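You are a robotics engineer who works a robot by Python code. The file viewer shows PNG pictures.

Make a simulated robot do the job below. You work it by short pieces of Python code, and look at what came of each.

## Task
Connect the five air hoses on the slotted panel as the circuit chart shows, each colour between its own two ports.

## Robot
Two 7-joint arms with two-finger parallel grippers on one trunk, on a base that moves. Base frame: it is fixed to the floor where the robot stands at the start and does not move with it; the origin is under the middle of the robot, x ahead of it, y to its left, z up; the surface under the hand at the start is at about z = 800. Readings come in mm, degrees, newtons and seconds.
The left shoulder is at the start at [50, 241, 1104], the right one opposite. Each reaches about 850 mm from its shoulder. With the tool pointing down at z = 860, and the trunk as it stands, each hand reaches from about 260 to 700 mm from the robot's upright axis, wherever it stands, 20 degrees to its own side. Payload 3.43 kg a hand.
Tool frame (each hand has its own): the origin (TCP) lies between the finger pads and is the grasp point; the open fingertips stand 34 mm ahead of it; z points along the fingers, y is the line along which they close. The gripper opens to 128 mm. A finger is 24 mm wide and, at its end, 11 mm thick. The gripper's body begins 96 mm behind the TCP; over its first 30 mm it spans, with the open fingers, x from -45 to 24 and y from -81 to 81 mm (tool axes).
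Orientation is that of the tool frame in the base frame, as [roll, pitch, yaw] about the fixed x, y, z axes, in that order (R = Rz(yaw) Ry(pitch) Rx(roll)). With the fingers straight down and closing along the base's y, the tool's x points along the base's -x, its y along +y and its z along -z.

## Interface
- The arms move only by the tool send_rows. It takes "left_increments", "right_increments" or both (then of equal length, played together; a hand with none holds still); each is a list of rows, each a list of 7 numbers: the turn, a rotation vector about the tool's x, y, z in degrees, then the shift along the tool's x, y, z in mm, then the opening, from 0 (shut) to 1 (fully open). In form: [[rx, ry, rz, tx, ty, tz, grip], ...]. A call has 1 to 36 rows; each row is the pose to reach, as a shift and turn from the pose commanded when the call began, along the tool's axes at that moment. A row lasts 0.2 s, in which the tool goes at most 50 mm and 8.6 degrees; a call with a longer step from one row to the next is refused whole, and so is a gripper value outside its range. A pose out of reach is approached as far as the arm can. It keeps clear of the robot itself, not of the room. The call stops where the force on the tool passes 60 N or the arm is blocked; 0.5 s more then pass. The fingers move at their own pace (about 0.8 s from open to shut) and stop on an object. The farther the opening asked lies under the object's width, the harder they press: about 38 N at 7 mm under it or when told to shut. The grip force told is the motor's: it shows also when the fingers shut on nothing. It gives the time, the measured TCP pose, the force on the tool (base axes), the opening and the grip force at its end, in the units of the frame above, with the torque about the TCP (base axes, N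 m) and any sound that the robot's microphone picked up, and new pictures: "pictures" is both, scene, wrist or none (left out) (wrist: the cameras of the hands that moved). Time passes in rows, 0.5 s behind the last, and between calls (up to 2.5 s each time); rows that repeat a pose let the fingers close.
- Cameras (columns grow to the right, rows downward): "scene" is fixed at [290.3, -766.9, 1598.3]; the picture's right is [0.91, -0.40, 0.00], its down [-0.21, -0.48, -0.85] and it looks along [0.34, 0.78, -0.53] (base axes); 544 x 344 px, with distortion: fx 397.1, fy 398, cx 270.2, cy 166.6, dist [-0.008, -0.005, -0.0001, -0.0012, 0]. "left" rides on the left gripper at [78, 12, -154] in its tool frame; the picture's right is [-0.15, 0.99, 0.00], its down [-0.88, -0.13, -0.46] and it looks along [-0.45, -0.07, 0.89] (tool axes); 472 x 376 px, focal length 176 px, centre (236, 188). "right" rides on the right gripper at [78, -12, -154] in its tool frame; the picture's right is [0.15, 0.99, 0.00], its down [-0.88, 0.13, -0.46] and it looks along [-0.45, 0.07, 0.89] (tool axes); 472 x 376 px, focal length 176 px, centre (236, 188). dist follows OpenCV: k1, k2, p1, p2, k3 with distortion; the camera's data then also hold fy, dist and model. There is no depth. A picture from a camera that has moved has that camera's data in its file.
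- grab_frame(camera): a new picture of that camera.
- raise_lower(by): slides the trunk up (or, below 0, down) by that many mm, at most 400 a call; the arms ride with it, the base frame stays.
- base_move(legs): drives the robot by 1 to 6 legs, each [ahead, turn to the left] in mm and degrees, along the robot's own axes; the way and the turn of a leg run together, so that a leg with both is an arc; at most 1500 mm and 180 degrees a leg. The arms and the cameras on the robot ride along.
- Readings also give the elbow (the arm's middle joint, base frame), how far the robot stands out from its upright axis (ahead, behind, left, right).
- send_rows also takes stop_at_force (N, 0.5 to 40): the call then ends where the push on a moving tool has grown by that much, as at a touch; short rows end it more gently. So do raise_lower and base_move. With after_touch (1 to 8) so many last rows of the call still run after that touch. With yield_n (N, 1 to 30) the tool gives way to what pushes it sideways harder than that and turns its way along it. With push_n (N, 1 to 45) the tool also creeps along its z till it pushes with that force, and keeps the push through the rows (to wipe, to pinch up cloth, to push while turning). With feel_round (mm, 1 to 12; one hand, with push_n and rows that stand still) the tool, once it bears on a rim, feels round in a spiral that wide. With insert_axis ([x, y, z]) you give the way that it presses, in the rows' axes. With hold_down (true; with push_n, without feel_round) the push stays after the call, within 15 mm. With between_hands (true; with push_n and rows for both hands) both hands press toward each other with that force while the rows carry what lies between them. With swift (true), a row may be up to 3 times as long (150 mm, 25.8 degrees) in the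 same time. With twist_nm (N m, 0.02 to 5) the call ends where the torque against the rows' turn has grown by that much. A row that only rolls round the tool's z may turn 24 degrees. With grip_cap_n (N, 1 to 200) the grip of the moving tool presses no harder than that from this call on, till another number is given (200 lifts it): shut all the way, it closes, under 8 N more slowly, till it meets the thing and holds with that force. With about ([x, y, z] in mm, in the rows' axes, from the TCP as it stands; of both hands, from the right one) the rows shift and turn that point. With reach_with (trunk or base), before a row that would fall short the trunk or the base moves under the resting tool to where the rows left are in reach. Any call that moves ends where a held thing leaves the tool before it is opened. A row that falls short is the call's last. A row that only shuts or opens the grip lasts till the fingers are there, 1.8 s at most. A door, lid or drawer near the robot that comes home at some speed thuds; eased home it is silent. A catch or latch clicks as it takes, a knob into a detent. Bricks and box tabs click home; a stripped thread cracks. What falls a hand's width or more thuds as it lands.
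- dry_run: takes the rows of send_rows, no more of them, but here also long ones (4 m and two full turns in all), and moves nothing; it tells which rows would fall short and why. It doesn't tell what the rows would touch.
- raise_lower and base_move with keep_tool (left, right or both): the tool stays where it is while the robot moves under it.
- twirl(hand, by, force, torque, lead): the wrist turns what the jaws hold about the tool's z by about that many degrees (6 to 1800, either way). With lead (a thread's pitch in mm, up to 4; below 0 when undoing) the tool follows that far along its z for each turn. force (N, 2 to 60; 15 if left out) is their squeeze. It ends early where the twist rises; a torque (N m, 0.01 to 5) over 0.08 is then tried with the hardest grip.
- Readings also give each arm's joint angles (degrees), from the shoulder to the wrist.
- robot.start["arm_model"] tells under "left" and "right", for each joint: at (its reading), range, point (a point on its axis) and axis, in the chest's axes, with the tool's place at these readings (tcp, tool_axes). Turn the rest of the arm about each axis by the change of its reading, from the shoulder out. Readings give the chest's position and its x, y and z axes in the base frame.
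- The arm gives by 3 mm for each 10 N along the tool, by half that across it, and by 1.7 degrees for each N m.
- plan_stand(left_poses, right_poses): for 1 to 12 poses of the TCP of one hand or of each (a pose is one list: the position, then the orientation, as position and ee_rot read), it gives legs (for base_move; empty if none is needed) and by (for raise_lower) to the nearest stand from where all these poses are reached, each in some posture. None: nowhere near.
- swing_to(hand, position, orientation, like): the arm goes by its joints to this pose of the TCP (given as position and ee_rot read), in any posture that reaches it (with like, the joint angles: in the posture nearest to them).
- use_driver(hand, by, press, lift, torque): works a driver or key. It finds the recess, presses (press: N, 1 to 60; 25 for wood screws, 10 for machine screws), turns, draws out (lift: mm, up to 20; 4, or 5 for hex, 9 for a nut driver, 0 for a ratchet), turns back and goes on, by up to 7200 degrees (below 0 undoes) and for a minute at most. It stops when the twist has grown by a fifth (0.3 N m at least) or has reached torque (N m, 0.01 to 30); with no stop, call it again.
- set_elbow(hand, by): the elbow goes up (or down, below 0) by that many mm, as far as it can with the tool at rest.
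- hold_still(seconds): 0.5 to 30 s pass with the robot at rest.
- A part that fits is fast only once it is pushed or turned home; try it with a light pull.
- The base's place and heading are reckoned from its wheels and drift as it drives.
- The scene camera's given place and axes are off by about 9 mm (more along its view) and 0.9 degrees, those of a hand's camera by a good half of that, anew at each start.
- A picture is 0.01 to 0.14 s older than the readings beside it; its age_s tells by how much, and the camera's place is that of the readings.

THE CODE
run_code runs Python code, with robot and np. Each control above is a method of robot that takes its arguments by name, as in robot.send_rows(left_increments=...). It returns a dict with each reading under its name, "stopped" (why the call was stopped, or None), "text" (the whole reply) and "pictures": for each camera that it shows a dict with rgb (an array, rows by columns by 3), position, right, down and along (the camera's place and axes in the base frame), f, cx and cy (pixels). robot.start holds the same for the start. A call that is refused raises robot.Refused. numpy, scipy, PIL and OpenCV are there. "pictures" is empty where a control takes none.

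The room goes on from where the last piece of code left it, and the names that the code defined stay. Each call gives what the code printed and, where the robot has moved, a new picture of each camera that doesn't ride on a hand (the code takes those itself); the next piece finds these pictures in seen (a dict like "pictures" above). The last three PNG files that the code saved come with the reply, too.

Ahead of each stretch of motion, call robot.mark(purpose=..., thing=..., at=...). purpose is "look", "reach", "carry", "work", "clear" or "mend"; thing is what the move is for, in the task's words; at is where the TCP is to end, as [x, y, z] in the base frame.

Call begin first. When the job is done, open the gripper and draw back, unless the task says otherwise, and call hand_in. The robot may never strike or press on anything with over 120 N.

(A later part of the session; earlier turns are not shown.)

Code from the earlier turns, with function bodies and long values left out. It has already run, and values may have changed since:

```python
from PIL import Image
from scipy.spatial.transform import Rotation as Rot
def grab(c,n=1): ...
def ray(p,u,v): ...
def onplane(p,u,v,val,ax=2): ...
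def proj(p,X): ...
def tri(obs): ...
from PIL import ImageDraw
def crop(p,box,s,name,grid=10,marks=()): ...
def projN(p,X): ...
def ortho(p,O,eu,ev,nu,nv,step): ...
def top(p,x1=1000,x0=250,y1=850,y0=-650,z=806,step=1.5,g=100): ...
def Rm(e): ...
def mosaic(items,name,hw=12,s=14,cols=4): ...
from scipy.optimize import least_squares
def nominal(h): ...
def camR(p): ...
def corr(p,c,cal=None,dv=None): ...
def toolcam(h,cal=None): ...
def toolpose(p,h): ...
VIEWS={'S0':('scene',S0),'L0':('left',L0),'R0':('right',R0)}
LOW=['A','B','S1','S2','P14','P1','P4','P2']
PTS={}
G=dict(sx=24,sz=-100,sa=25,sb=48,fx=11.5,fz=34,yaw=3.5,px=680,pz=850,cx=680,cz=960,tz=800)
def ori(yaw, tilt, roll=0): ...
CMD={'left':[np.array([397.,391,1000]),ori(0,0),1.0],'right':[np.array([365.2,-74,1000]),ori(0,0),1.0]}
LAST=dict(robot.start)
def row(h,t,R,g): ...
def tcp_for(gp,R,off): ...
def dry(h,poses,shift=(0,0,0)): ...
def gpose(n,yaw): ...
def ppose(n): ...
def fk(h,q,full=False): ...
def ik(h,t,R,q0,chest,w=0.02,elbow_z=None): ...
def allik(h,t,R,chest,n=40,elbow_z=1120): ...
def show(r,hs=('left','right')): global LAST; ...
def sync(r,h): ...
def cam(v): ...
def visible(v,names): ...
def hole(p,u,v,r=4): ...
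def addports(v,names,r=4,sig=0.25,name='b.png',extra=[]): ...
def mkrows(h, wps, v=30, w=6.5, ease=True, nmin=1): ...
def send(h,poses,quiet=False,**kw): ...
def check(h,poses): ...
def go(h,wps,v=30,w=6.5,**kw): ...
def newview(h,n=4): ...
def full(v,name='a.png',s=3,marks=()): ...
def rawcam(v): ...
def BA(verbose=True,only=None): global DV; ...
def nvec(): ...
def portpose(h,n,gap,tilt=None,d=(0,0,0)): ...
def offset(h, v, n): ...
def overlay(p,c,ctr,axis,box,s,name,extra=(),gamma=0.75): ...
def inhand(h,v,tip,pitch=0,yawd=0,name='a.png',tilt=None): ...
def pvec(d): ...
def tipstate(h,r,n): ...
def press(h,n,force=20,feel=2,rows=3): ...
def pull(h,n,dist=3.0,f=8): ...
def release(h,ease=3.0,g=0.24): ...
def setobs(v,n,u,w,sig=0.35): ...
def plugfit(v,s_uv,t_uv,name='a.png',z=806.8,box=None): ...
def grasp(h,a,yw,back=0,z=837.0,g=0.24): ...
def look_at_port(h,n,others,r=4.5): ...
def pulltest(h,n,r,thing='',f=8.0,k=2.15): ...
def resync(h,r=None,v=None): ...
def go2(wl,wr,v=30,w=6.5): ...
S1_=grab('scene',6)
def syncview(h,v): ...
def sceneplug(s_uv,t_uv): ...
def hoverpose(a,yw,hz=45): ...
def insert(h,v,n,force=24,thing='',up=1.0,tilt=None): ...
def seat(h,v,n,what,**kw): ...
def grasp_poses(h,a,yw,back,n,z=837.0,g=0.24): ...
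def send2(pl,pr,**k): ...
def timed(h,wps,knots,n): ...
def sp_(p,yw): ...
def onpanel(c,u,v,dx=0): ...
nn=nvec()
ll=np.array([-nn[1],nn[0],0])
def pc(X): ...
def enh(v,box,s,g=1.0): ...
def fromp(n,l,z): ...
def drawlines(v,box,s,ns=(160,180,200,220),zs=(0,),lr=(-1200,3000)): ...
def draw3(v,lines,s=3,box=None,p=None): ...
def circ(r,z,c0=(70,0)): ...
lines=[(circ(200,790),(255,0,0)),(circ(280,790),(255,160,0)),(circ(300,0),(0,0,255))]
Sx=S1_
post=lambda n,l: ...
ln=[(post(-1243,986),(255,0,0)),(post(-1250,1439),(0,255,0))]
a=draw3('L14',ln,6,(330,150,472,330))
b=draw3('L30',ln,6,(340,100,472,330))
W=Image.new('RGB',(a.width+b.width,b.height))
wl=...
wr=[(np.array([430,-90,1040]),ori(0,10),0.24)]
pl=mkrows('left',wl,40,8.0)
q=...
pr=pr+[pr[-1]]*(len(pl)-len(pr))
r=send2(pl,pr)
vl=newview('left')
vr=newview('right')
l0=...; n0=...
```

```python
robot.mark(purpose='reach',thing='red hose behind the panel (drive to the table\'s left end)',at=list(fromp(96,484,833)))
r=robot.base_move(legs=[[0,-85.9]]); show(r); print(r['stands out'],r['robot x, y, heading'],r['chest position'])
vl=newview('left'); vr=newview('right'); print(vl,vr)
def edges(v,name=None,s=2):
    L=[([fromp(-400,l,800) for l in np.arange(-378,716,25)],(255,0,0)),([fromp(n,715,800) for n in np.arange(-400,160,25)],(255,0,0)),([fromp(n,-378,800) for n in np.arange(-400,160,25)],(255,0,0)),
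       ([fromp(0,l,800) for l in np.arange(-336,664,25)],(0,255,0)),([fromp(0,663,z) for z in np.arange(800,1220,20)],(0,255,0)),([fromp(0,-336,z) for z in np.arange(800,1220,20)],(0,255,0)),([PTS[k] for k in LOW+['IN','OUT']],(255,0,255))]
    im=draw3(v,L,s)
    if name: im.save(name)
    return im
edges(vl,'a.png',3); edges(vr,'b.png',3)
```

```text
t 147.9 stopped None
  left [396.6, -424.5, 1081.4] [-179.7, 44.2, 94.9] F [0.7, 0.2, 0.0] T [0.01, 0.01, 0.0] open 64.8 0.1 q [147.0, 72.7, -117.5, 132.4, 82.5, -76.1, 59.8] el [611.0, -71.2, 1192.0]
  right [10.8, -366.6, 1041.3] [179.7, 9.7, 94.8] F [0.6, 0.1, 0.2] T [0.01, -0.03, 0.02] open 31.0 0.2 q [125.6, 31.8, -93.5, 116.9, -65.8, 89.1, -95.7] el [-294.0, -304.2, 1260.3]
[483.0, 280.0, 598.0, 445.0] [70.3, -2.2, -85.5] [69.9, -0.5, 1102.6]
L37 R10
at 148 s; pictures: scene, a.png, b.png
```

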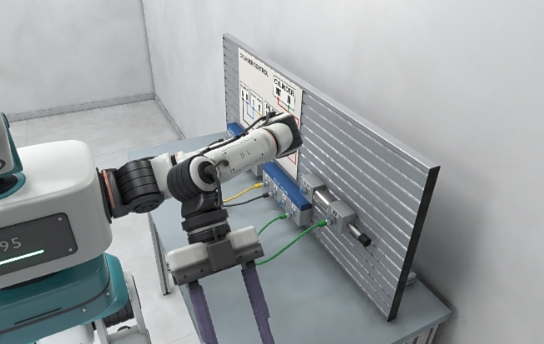

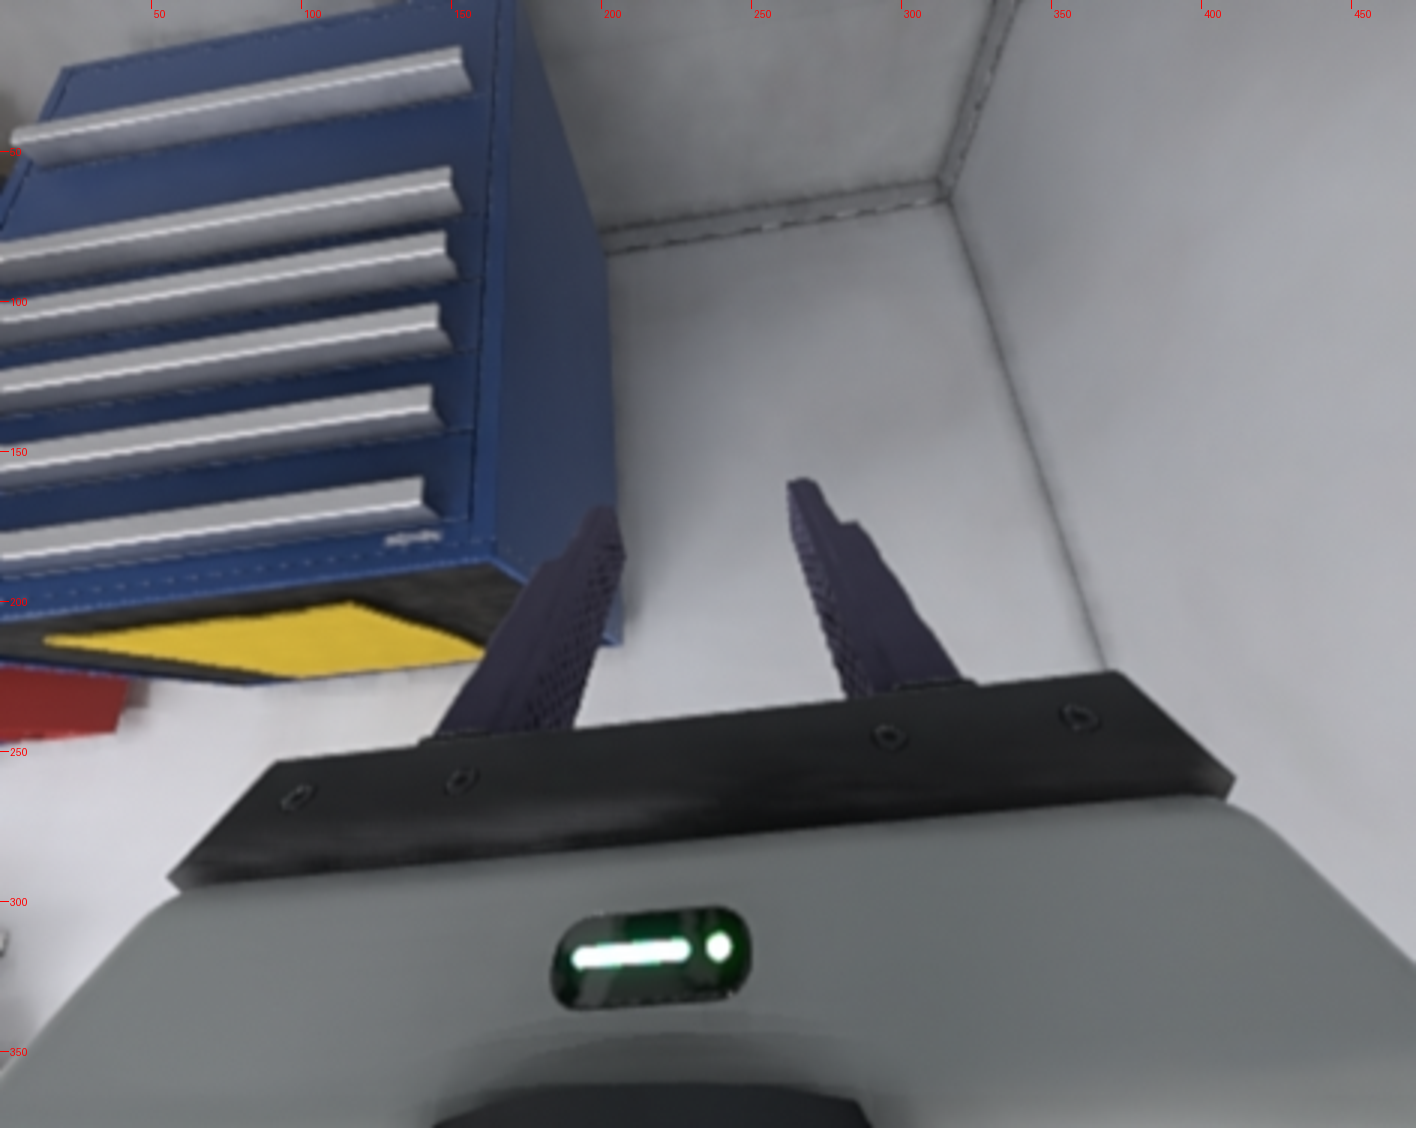

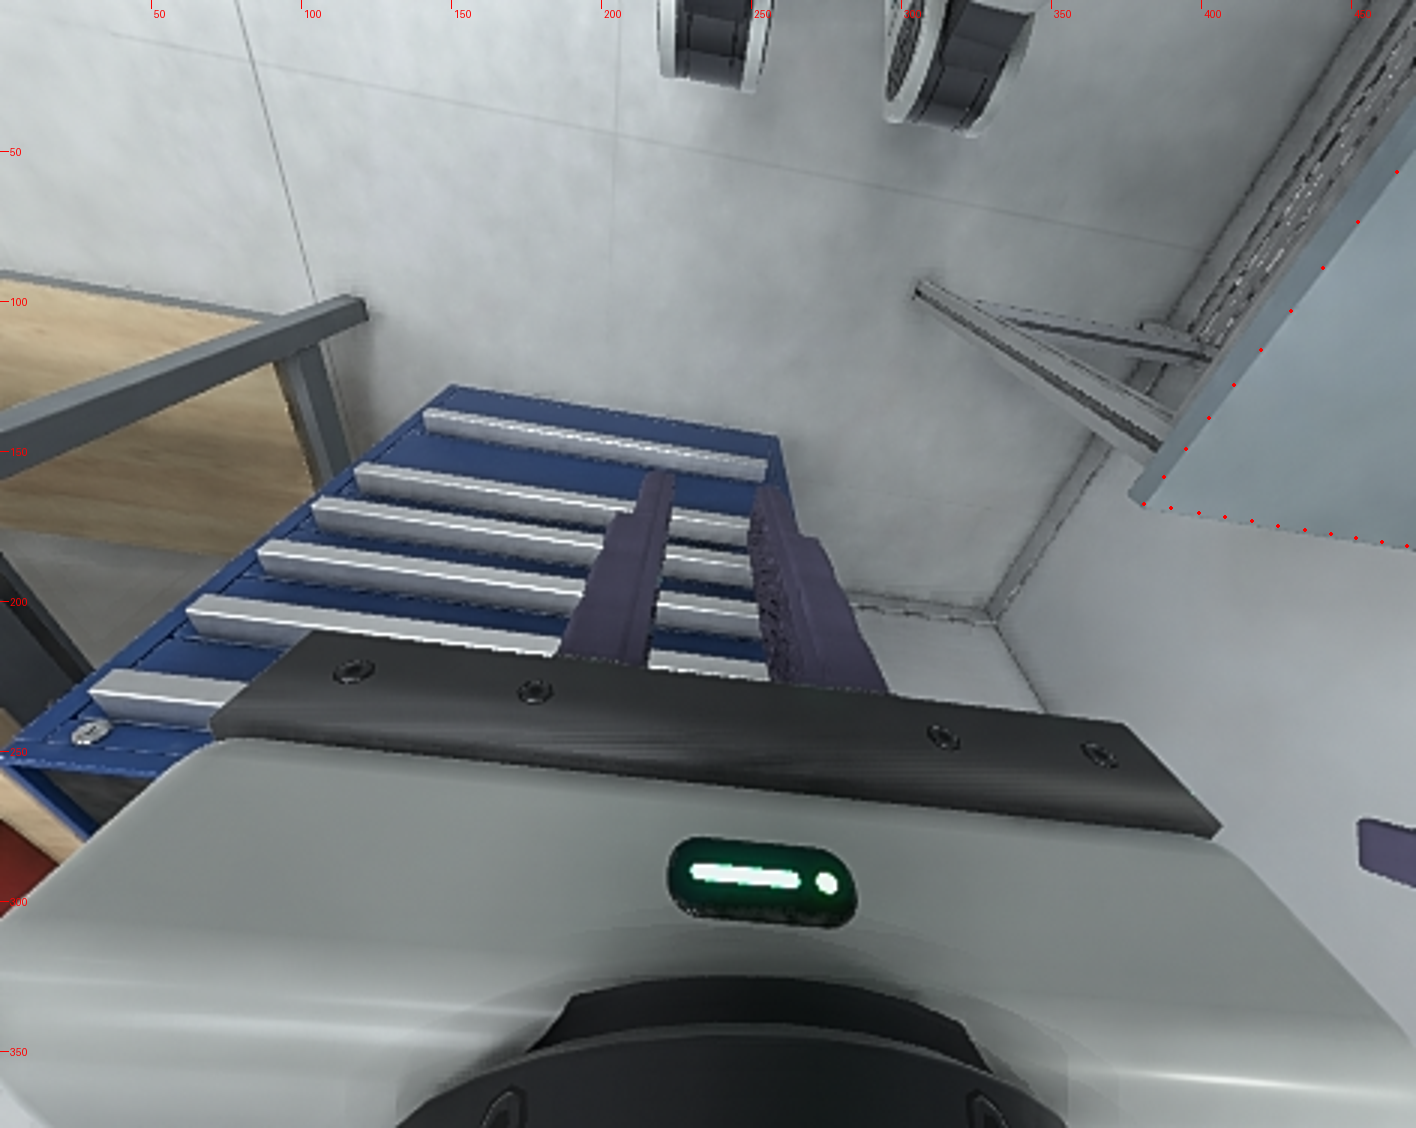

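```python
print(r['chest axes'])
r=robot.base_move(legs=[[-710,-0.8],[-221,-54.5],[-221,54.7]]); show(r); print(r['stands out'],r['robot x, y, heading'],r['chest position'],pc(r['chest position']),r['chest axes'])
vl=newview('left'); vr=newview('right'); print(vl,vr)
edges(vl,'a.png',3); edges(vr,'b.png',3)
```

```text
[[0.0825, -0.9966, 0.0], [0.9966, 0.0825, 0.0], [0.0, 0.0, 1.0]]
t 157.0 stopped None
  left [516.2, 687.2, 1080.2] [-179.7, 44.2, 96.2] F [0.8, 0.5, 0.3] T [-0.03, -0.01, 0.0] open 64.8 0.1 q [146.7, 72.7, -117.2, 132.4, 82.5, -76.2, 59.8] el [720.5, 1043.4, 1189.0]
  right [130.2, 737.3, 1041.1] [179.8, 9.7, 95.9] F [0.2, 0.4, -0.1] T [-0.01, -0.04, 0.0] open 31.0 0.1 q [125.5, 31.8, -93.4, 116.9, -65.8, 89.2, -95.6] el [-175.3, 791.7, 1258.7]
[483.0, 280.0, 598.0, 445.0] [179.6, 1102.4, -84.4] [182.5, 1105.8, 1101.9] [-496. 1144. 1102.] [[0.1036, -0.9946, 0.0001], [0.9946, 0.1036, 0.0], [0.0, 0.0001, 1.0]]
L38 R11
at 157 s; pictures: scene, a.png, b.png
```

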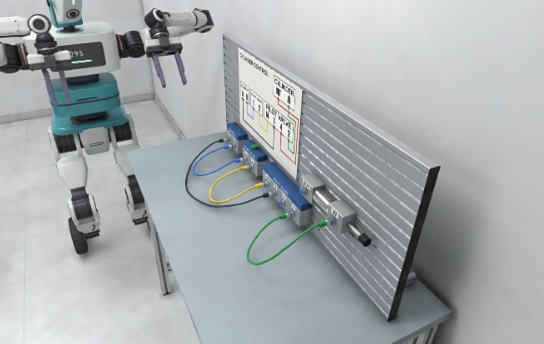

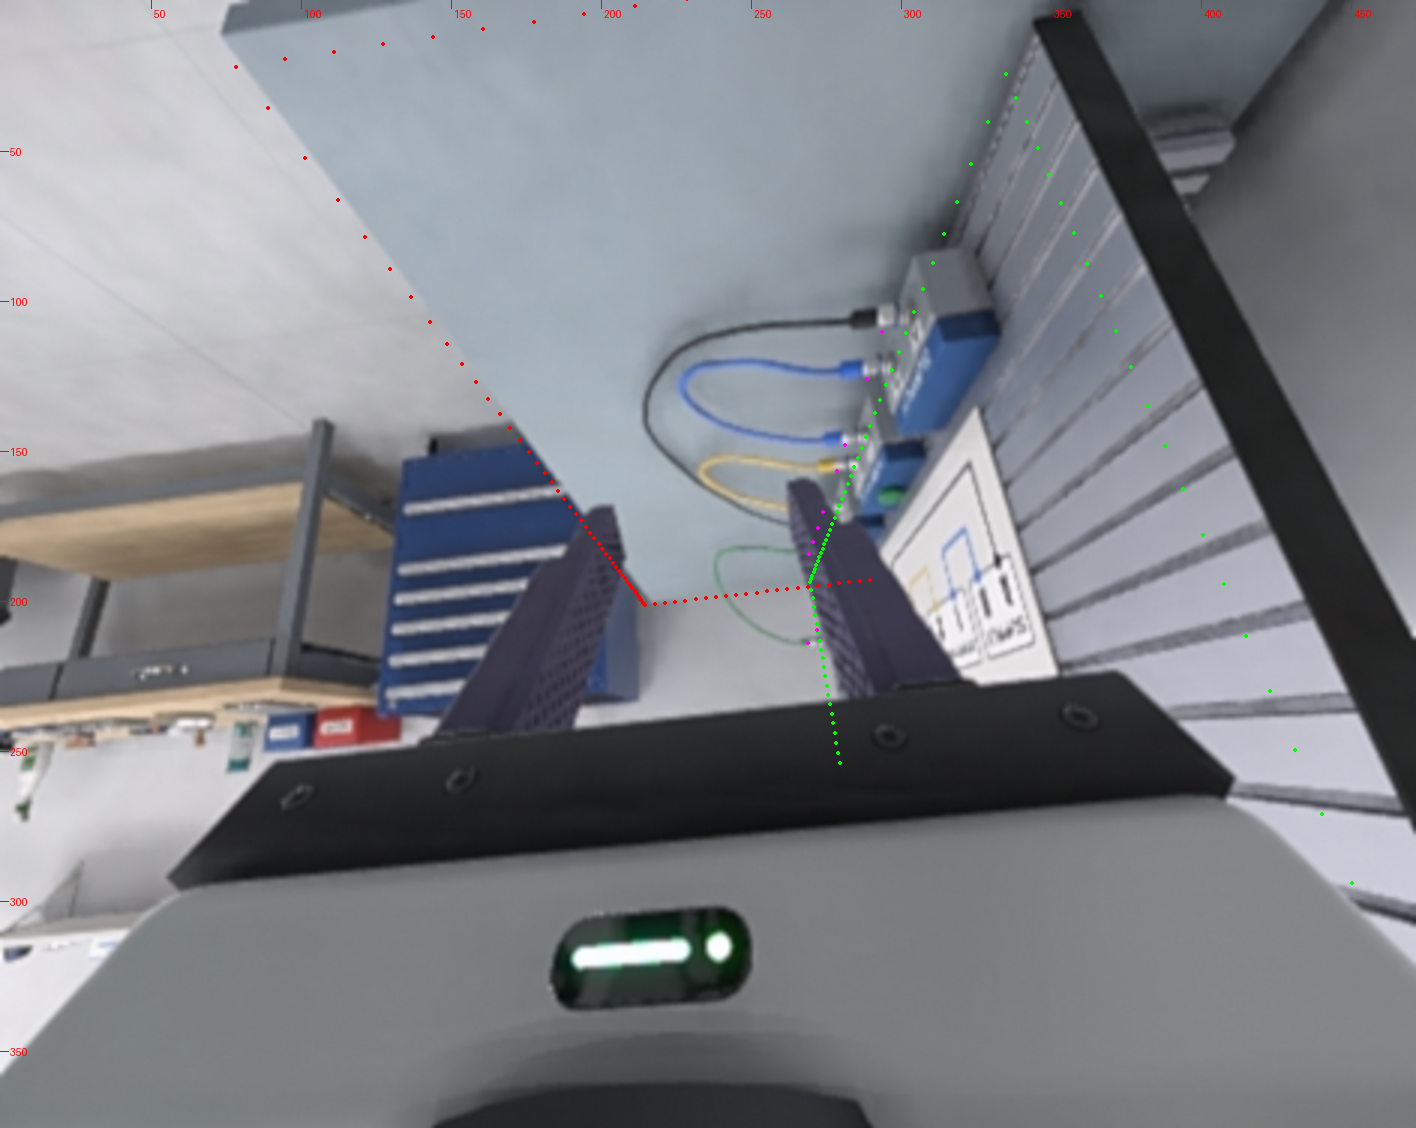

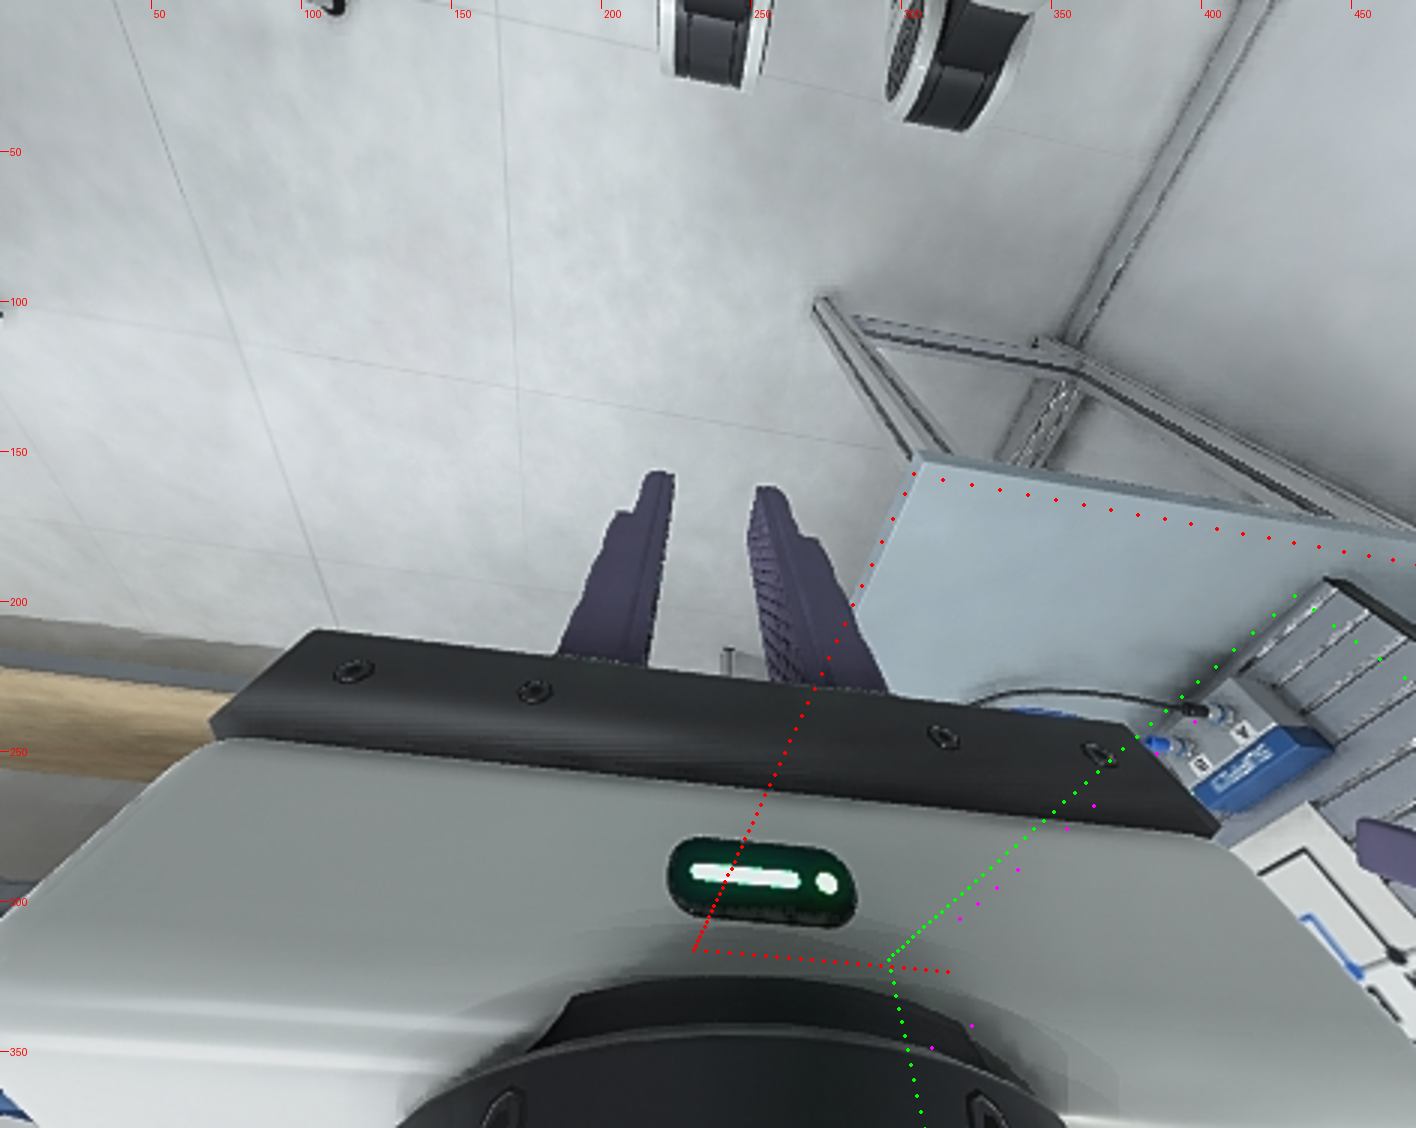

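```python
L_,R_=VIEWS['L38'][1],VIEWS['R11'][1]
mosaic([(L_,287.8,105.8,'A'),(L_,283.5,122.7,'B'),(L_,277.5,146.2,'S1'),(L_,275.2,155,'S2'),(L_,74,11.5,'tNL'),(L_,214.5,201,'tNR'),(L_,345,6.5,'pBL'),(L_,360,4,'pBLb'),(L_,296.5,165.5,'button'),(L_,411,48,'foot'),
 (R_,398,236.5,'A'),(R_,386,247.7,'B'),(R_,308,154,'tNL'),(R_,441.5,192.5,'pBL')],'a.png')
```

```text
at 157 s; pictures: a.png
```

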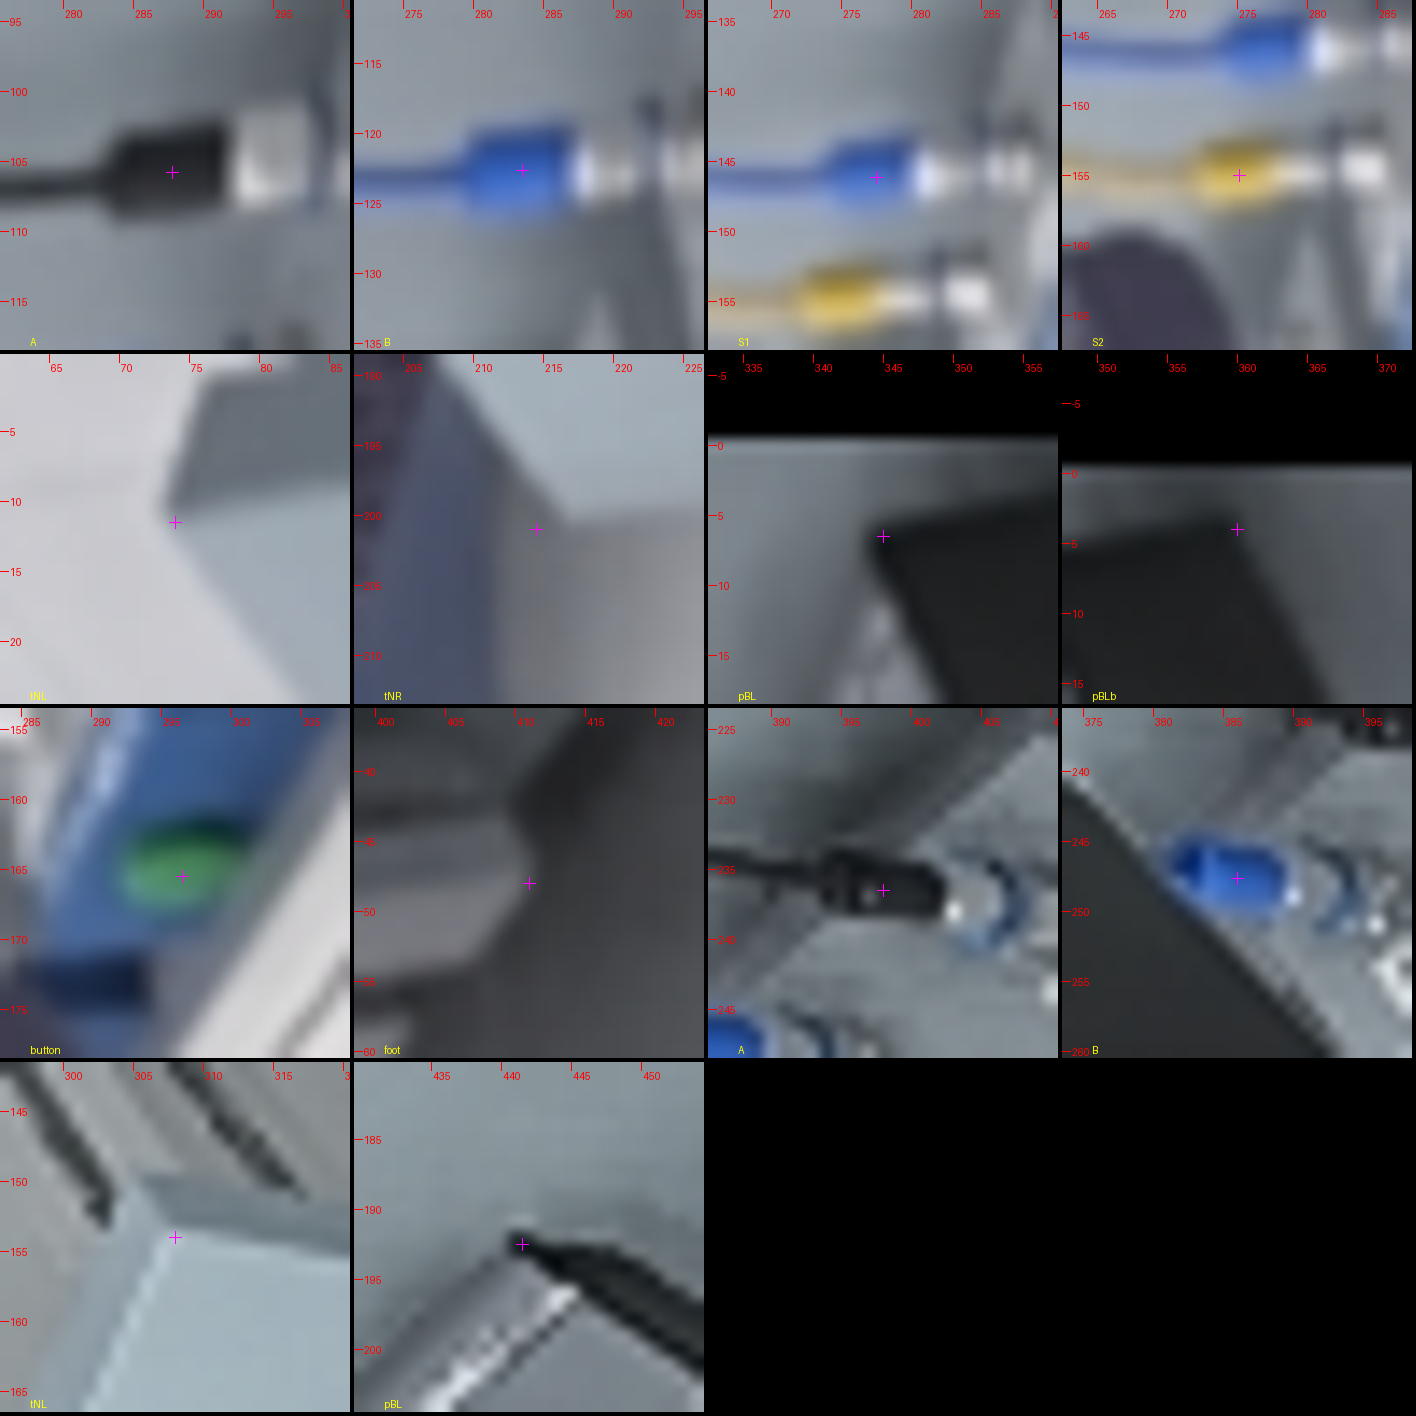

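```python
T=np.zeros(3)   # world = Rz(T[2]) odom + T[:2]
def Rz(d): return Rot.from_euler('z',d,degrees=True).as_matrix()
def pT(p,T):
    q=dict(p); R=Rz(T[2]); q['position']=R@p['position']+[T[0],T[1],0]
    for k in('right','down','along'): q[k]=R@p[k]
    return q
def slv(n): return PTS[n]-nn*21.3
tNR=onplane(cam('R0'),65.7,124.6,800); print(pc(tNR),pc(PTS['tNL']))
def fitT(obs,x0=(0,0,0)):
    def f(x): return np.concatenate([proj(pT(rawcam(v),x),X)-[u,w] for v,X,u,w in obs])
    s=least_squares(f,x0,loss='soft_l1',f_scale=0.7); print('T',s.x.round(2),'res',s.fun.round(1)); return s.x
obs=[('L38',slv('A'),287.4,105.9),('L38',slv('B'),283.2,122.7),('L38',slv('S1'),277.1,146.1),('L38',slv('S2'),274.9,155),('L38',PTS['tNL'],73.2,11.1),('L38',tNR,216.2,200.9),('L38',np.array([715.3,351.2,915.3]),296.6,165.2),
('R11',slv('A'),398,236.3),('R11',slv('B'),385.4,247.3),('R11',PTS['tNL'],307.3,153.1)]
T=fitT(obs)
cL,cR=pT(rawcam('L38'),T),pT(rawcam('R11'),T)
print('panel end bottom front',pc(tri([(cL,343.7,5.7),(cR,440.6,191.8)])[0]),pc(onplane(cL,343.7,5.7,800)),'back',pc(onplane(cL,359.8,2.8,800)))
print('foot top outer end',pc(onplane(cL,411.6,47.3,825)),'bottom',pc(onplane(cL,409.3,43.3,800)),'inner top',pc(onplane(cL,406.8,53.5,825)),'table back edge',pc(onplane(cL,430,17,800)),pc(onplane(cL,442,0,800)))
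print('robot',pc(Rz(T[2])@np.array(LAST['chest position'])+[T[0],T[1],0]))
q=dict(L_); q['rgb']=(255*(L_['rgb']/255.)**0.6).astype(np.uint8); crop(q,(335,0,472,110),9,'a.png')
```

```text
[-398. -380.  800.] [-399.  715.  800.]
T [-8.71 -9.92 -0.52] res [ 0.2  0.1  0.  -0.2 -0.1 -0.2 -0.1 -0.4 -0.1 -0.   0.2 -0.3  0.5 -1.2 -1.4 -0.  -1.4 -0.   0.5  0.3]
panel end bottom front [ -3. 673. 804.] [ -1. 671. 800.] back [ 23. 671. 800.]
foot top outer end [145. 606. 825.] bottom [160. 595. 800.] inner top [146. 595. 825.] table back edge [160. 636. 800.] [158. 658. 800.]
robot [-496. 1132. 1102.]
at 157 s; pictures: a.png
```

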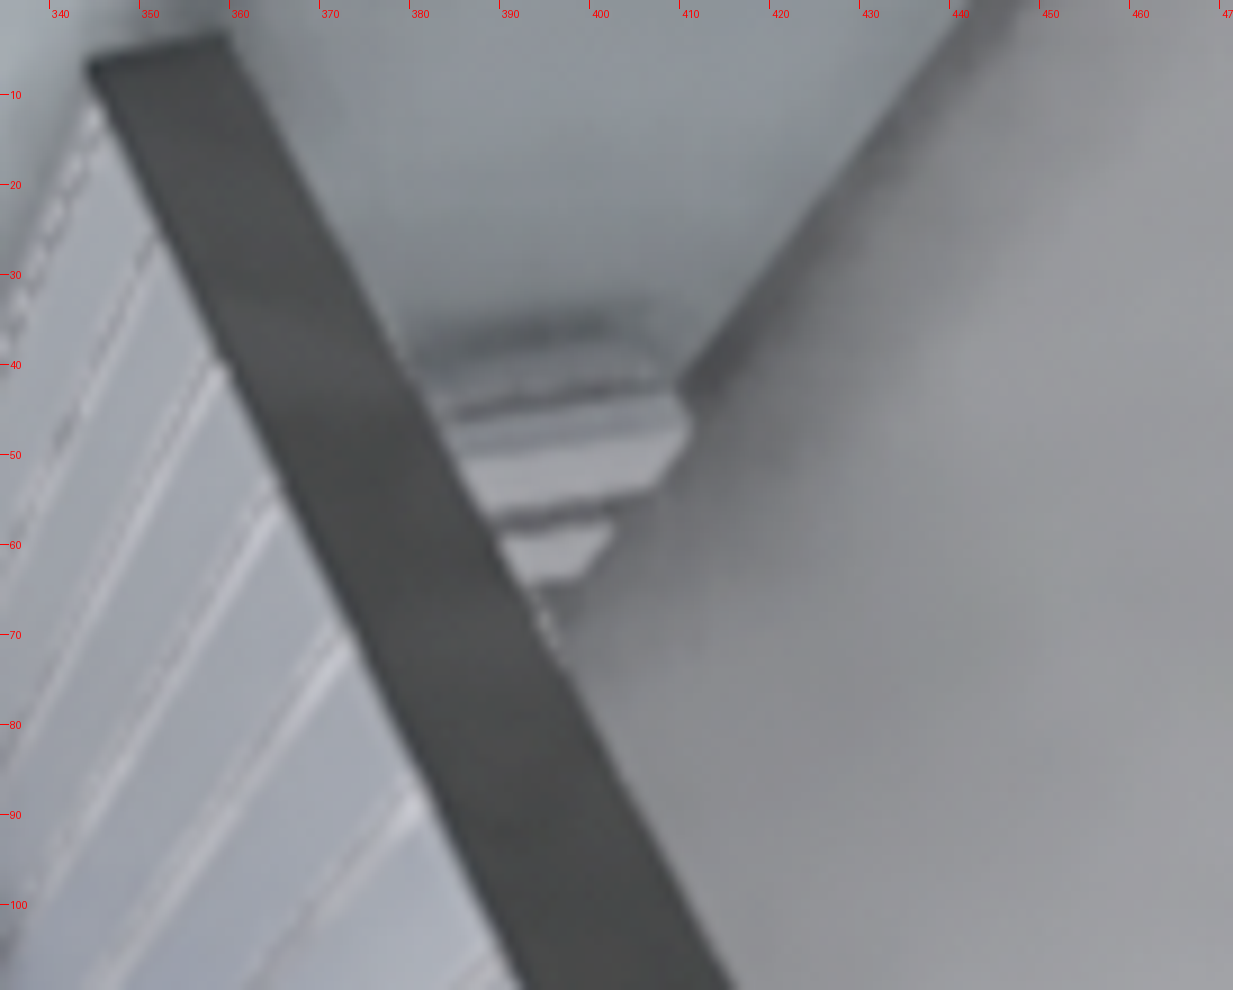

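```python
def conv(r):
    r=dict(r); R=Rz(T[2]); o=np.array([T[0],T[1],0])
    for h in('left','right'):
        r[h+'_position']=(R@np.array(r[h+'_position'])+o).round(1).tolist(); r[h+'_elbow']=(R@np.array(r[h+'_elbow'])+o).round(1).tolist()
        r[h+'_ee_rot']=Rot.from_matrix(R@Rm(r[h+'_ee_rot'])).as_euler('xyz',degrees=True).round(2).tolist()
    r['chest position']=(R@np.array(r['chest position'])+o).round(1).tolist()
    return r
def mark(purpose,thing,at): robot.mark(purpose=purpose,thing=thing,at=[float(x) for x in Rz(-T[2])@(np.array(at,float)-[T[0],T[1],0])])
def send(h,poses,quiet=False,**kw):
    global LAST
    rows=[row(h,*p) for p in poses]
    r=conv(robot.send_rows(**{h+'_increments':rows},**kw)); LAST=r
    CMD[h]=[np.array(poses[-1][0],float),poses[-1][1],poses[-1][2]]
    err=np.array(r[h+'_position'])-CMD[h][0]; ea=np.degrees(Rot.from_matrix(Rm(r[h+'_ee_rot'])@CMD[h][1].T).as_rotvec())
    if r['stopped'] or 'push_n' in kw or 'yield_n' in kw: sync(r,h)
    if not quiet: show(r,(h,)); print('  err',err.round(1),ea.round(1),'rows',len(rows),'panel coords tcp',pc(r[h+'_position']),'elbow',pc(r[h+'_elbow']))
    return r
def send2(pl,pr,**k):
    kw=dict(left_increments=[row('left',*p) for p in pl],right_increments=[row('right',*p) for p in pr])
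    d=robot.dry_run(**kw); assert 'every row is in reach' in d['text'], d['text']
    r=conv(robot.send_rows(**kw,**k)); show(r)
    for h,p in(('left',pl),('right',pr)):
        CMD[h]=[np.array(p[-1][0]),p[-1][1],p[-1][2]]; print('  err',(np.array(r[h+'_position'])-CMD[h][0]).round(1))
        if r['stopped']: sync(r,h)
    return r
RAW={}
def newview(h,n=4):
    k=h[0].upper(); i=max(int(v[1:]) for v in VIEWS if v[0]==k)+1; v=k+str(i)
    RAW[v]=grab(h,n); VIEWS[v]=(h,pT(RAW[v],T)); return v
def retake(vs):
    for v in vs:
        RAW.setdefault(v,VIEWS[v][1]); VIEWS[v]=(VIEWS[v][0],pT(RAW[v],T))
retake(['L38','R11'])
r=conv(LAST); LAST=r
for h,v in(('left','L38'),('right','R11')): sync(r,h); resync(h,r,v)
print(pc(CMD['left'][0]))
HD=G['yaw']-90; RG=ori(HD,47)
wl=[(fromp(-120,738,1045),ori(HD+1,45),0.5),(fromp(20,755,950),RG,0.5),(fromp(86,742,895),RG,0.5)]
mark('reach','red hose, left plug behind the panel',fromp(96,484,833))
r=go('left',wl,v=28,w=6)
vl=newview('left',6); print(vl); resync('left',r,vl); 
q=dict(VIEWS[vl][1]); q['rgb']=(255*(q['rgb']/255.)**0.7).astype(np.uint8); crop(q,(0,0,472,376),3,'a.png',grid=50)
```

```text
[-197.  688. 1080.]
t 160.3 stopped None
  left [792.7, 748.0, 896.2] [179.9, 46.8, 93.78] F [0.1, 0.5, -1.2] T [-0.02, 0.01, 0.02] open 64.8 0.0 q [141.3, 125.4, -123.1, 109.4, 77.9, -63.6, -13.7] el [678.7, 1183.4, 966.1]
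   left joints allow a turn about the tool's z of : [160.0, -190.0]
  err [1.2 1.8 1.2] [ 0.2 -0.1 -0.2] rows 15 panel coords tcp [ 87. 744. 896.] elbow [   4. 1186.  966.]
L39
at 160 s; pictures: scene, a.png
```

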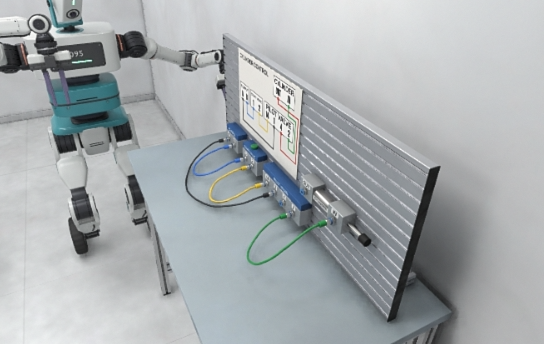

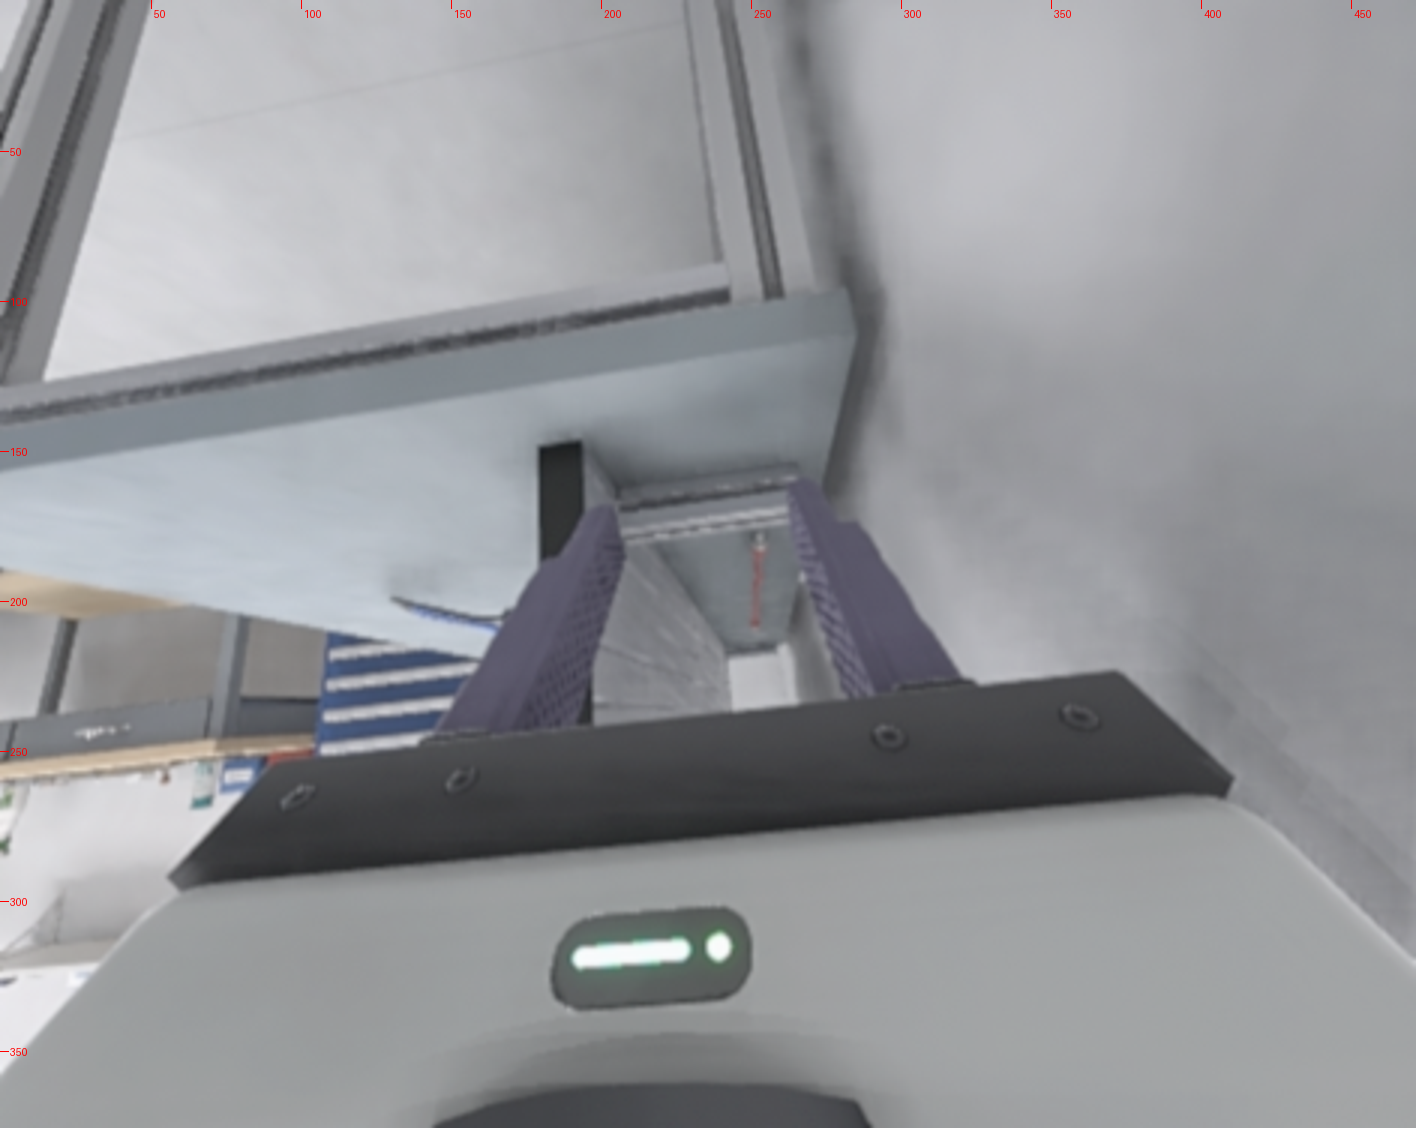

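```python
c=rawcam(vl); print('cam',pc(c['position']))
for n,u,v,z in [('panel front bottom',178.8,148.3,800),('panel back bottom',194,146.2,800),('table corner',285.3,110,800),('table back edge',276,152,800),('table back far',263,205,800),('plug',252.7,181.5,806.8),('far plug',251.3,208,806.8)]:
    print(n,pc(onplane(c,u,v,z)))
print('panel end upper',[pc(c['position']+ray(c,u,v)[1]*((671-pc(c['position'])[1])/(ray(c,u,v)[1]@ll))) for u,v in((179.3,180),(194.7,170),(197.3,236))])
enh(vl,(225,160,285,245),13).save('a.png'); enh(vl,(165,130,215,190),14).save('b.png'); enh(vl,(255,70,315,170),10).save('c.png')
```

```text
cam [ 99. 910. 946.]
panel front bottom [ -1. 669. 800.]
panel back bottom [ 23. 669. 800.]
table corner [157. 721. 800.]
table back edge [159. 608. 800.]
table back far [161.  48. 800.]
plug [113. 469. 807.]
far plug [102.  42. 807.]
panel end upper [array([ -0., 671., 854.]), array([ 24., 671., 841.]), array([ 23., 671., 937.])]
at 160 s; pictures: a.png, b.png, c.png
```

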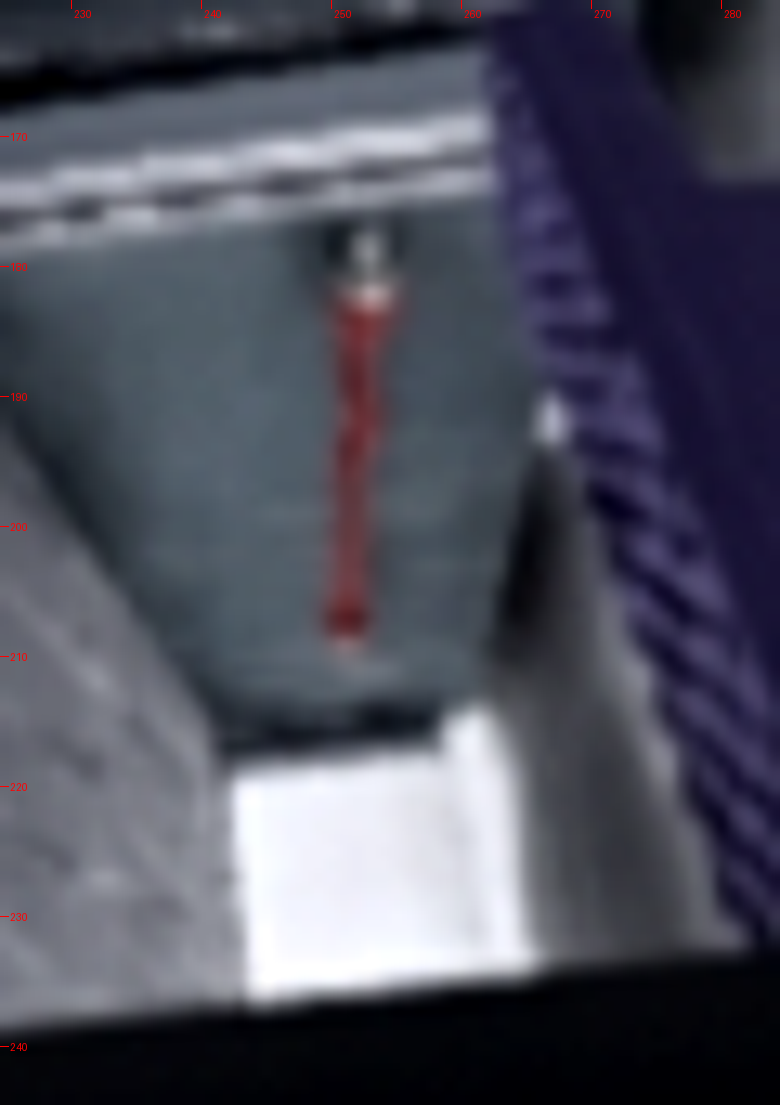

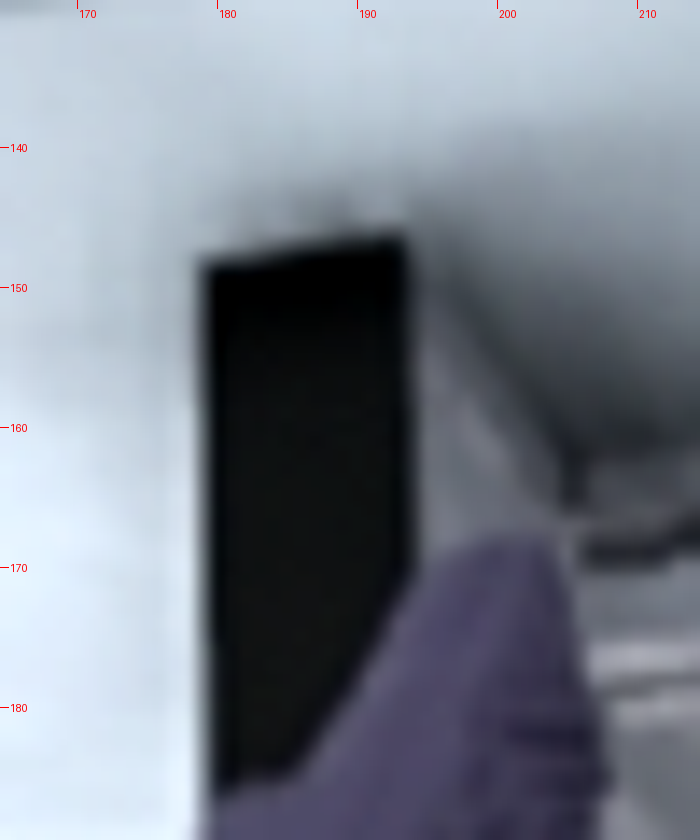

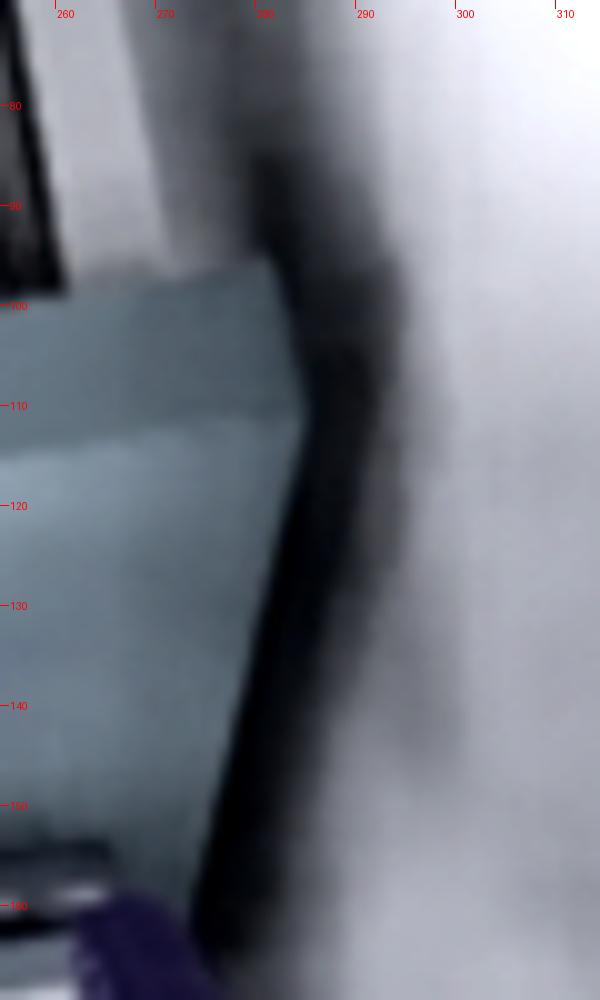

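```python
r=go('left',[(fromp(93,690,890),RG,0.52),(fromp(94,628,885),RG,0.52)],v=18,w=6)
vl=newview('left',6); print(vl); resync('left',r,vl); c=rawcam(vl); print(pc(toolpose(VIEWS[vl][1],'left')[0]),pc(CMD['left'][0]))
q=dict(VIEWS[vl][1]); q['rgb']=(255*(q['rgb']/255.)**0.7).astype(np.uint8)
ms=[proj(c,fromp(*x)) for x in((23,670,800),(0,670,800),(23,670,860),(23,670,920),(159,670,800),(159,620,800),(112.5,464,806.8),(112.5,498,806.8))]
crop(q,(90,60,380,260),5,'a.png',grid=20,marks=ms); print(np.round(ms,1))
```

```text
t 162.5 stopped None
  left [808.5, 633.7, 884.0] [-179.6, 47.0, 94.58] F [0.5, 0.3, 0.3] T [-0.01, 0.03, -0.01] open 66.1 0.1 q [135.9, 95.6, -141.9, 91.2, 90.1, -37.1, -5.6] el [735.7, 1098.9, 1079.1]
   left joints allow a turn about the tool's z of : [160.0, -170.0]
  err [ 0.9  0.6 -1. ] [-0.   0.3  0.2] rows 8 panel coords tcp [ 95. 629. 884.] elbow [  55. 1098. 1079.]
L40
[ 94. 627. 886.] [ 94. 628. 885.]
[[144.1  93.4]
 [120.3  97.2]
 [141.  152. ]
 [137.2 225.4]
 [293.1  69.4]
 [283.5 109.1]
 [247.7 169.4]
 [247.1 162.6]]
at 163 s; pictures: scene, a.png
```

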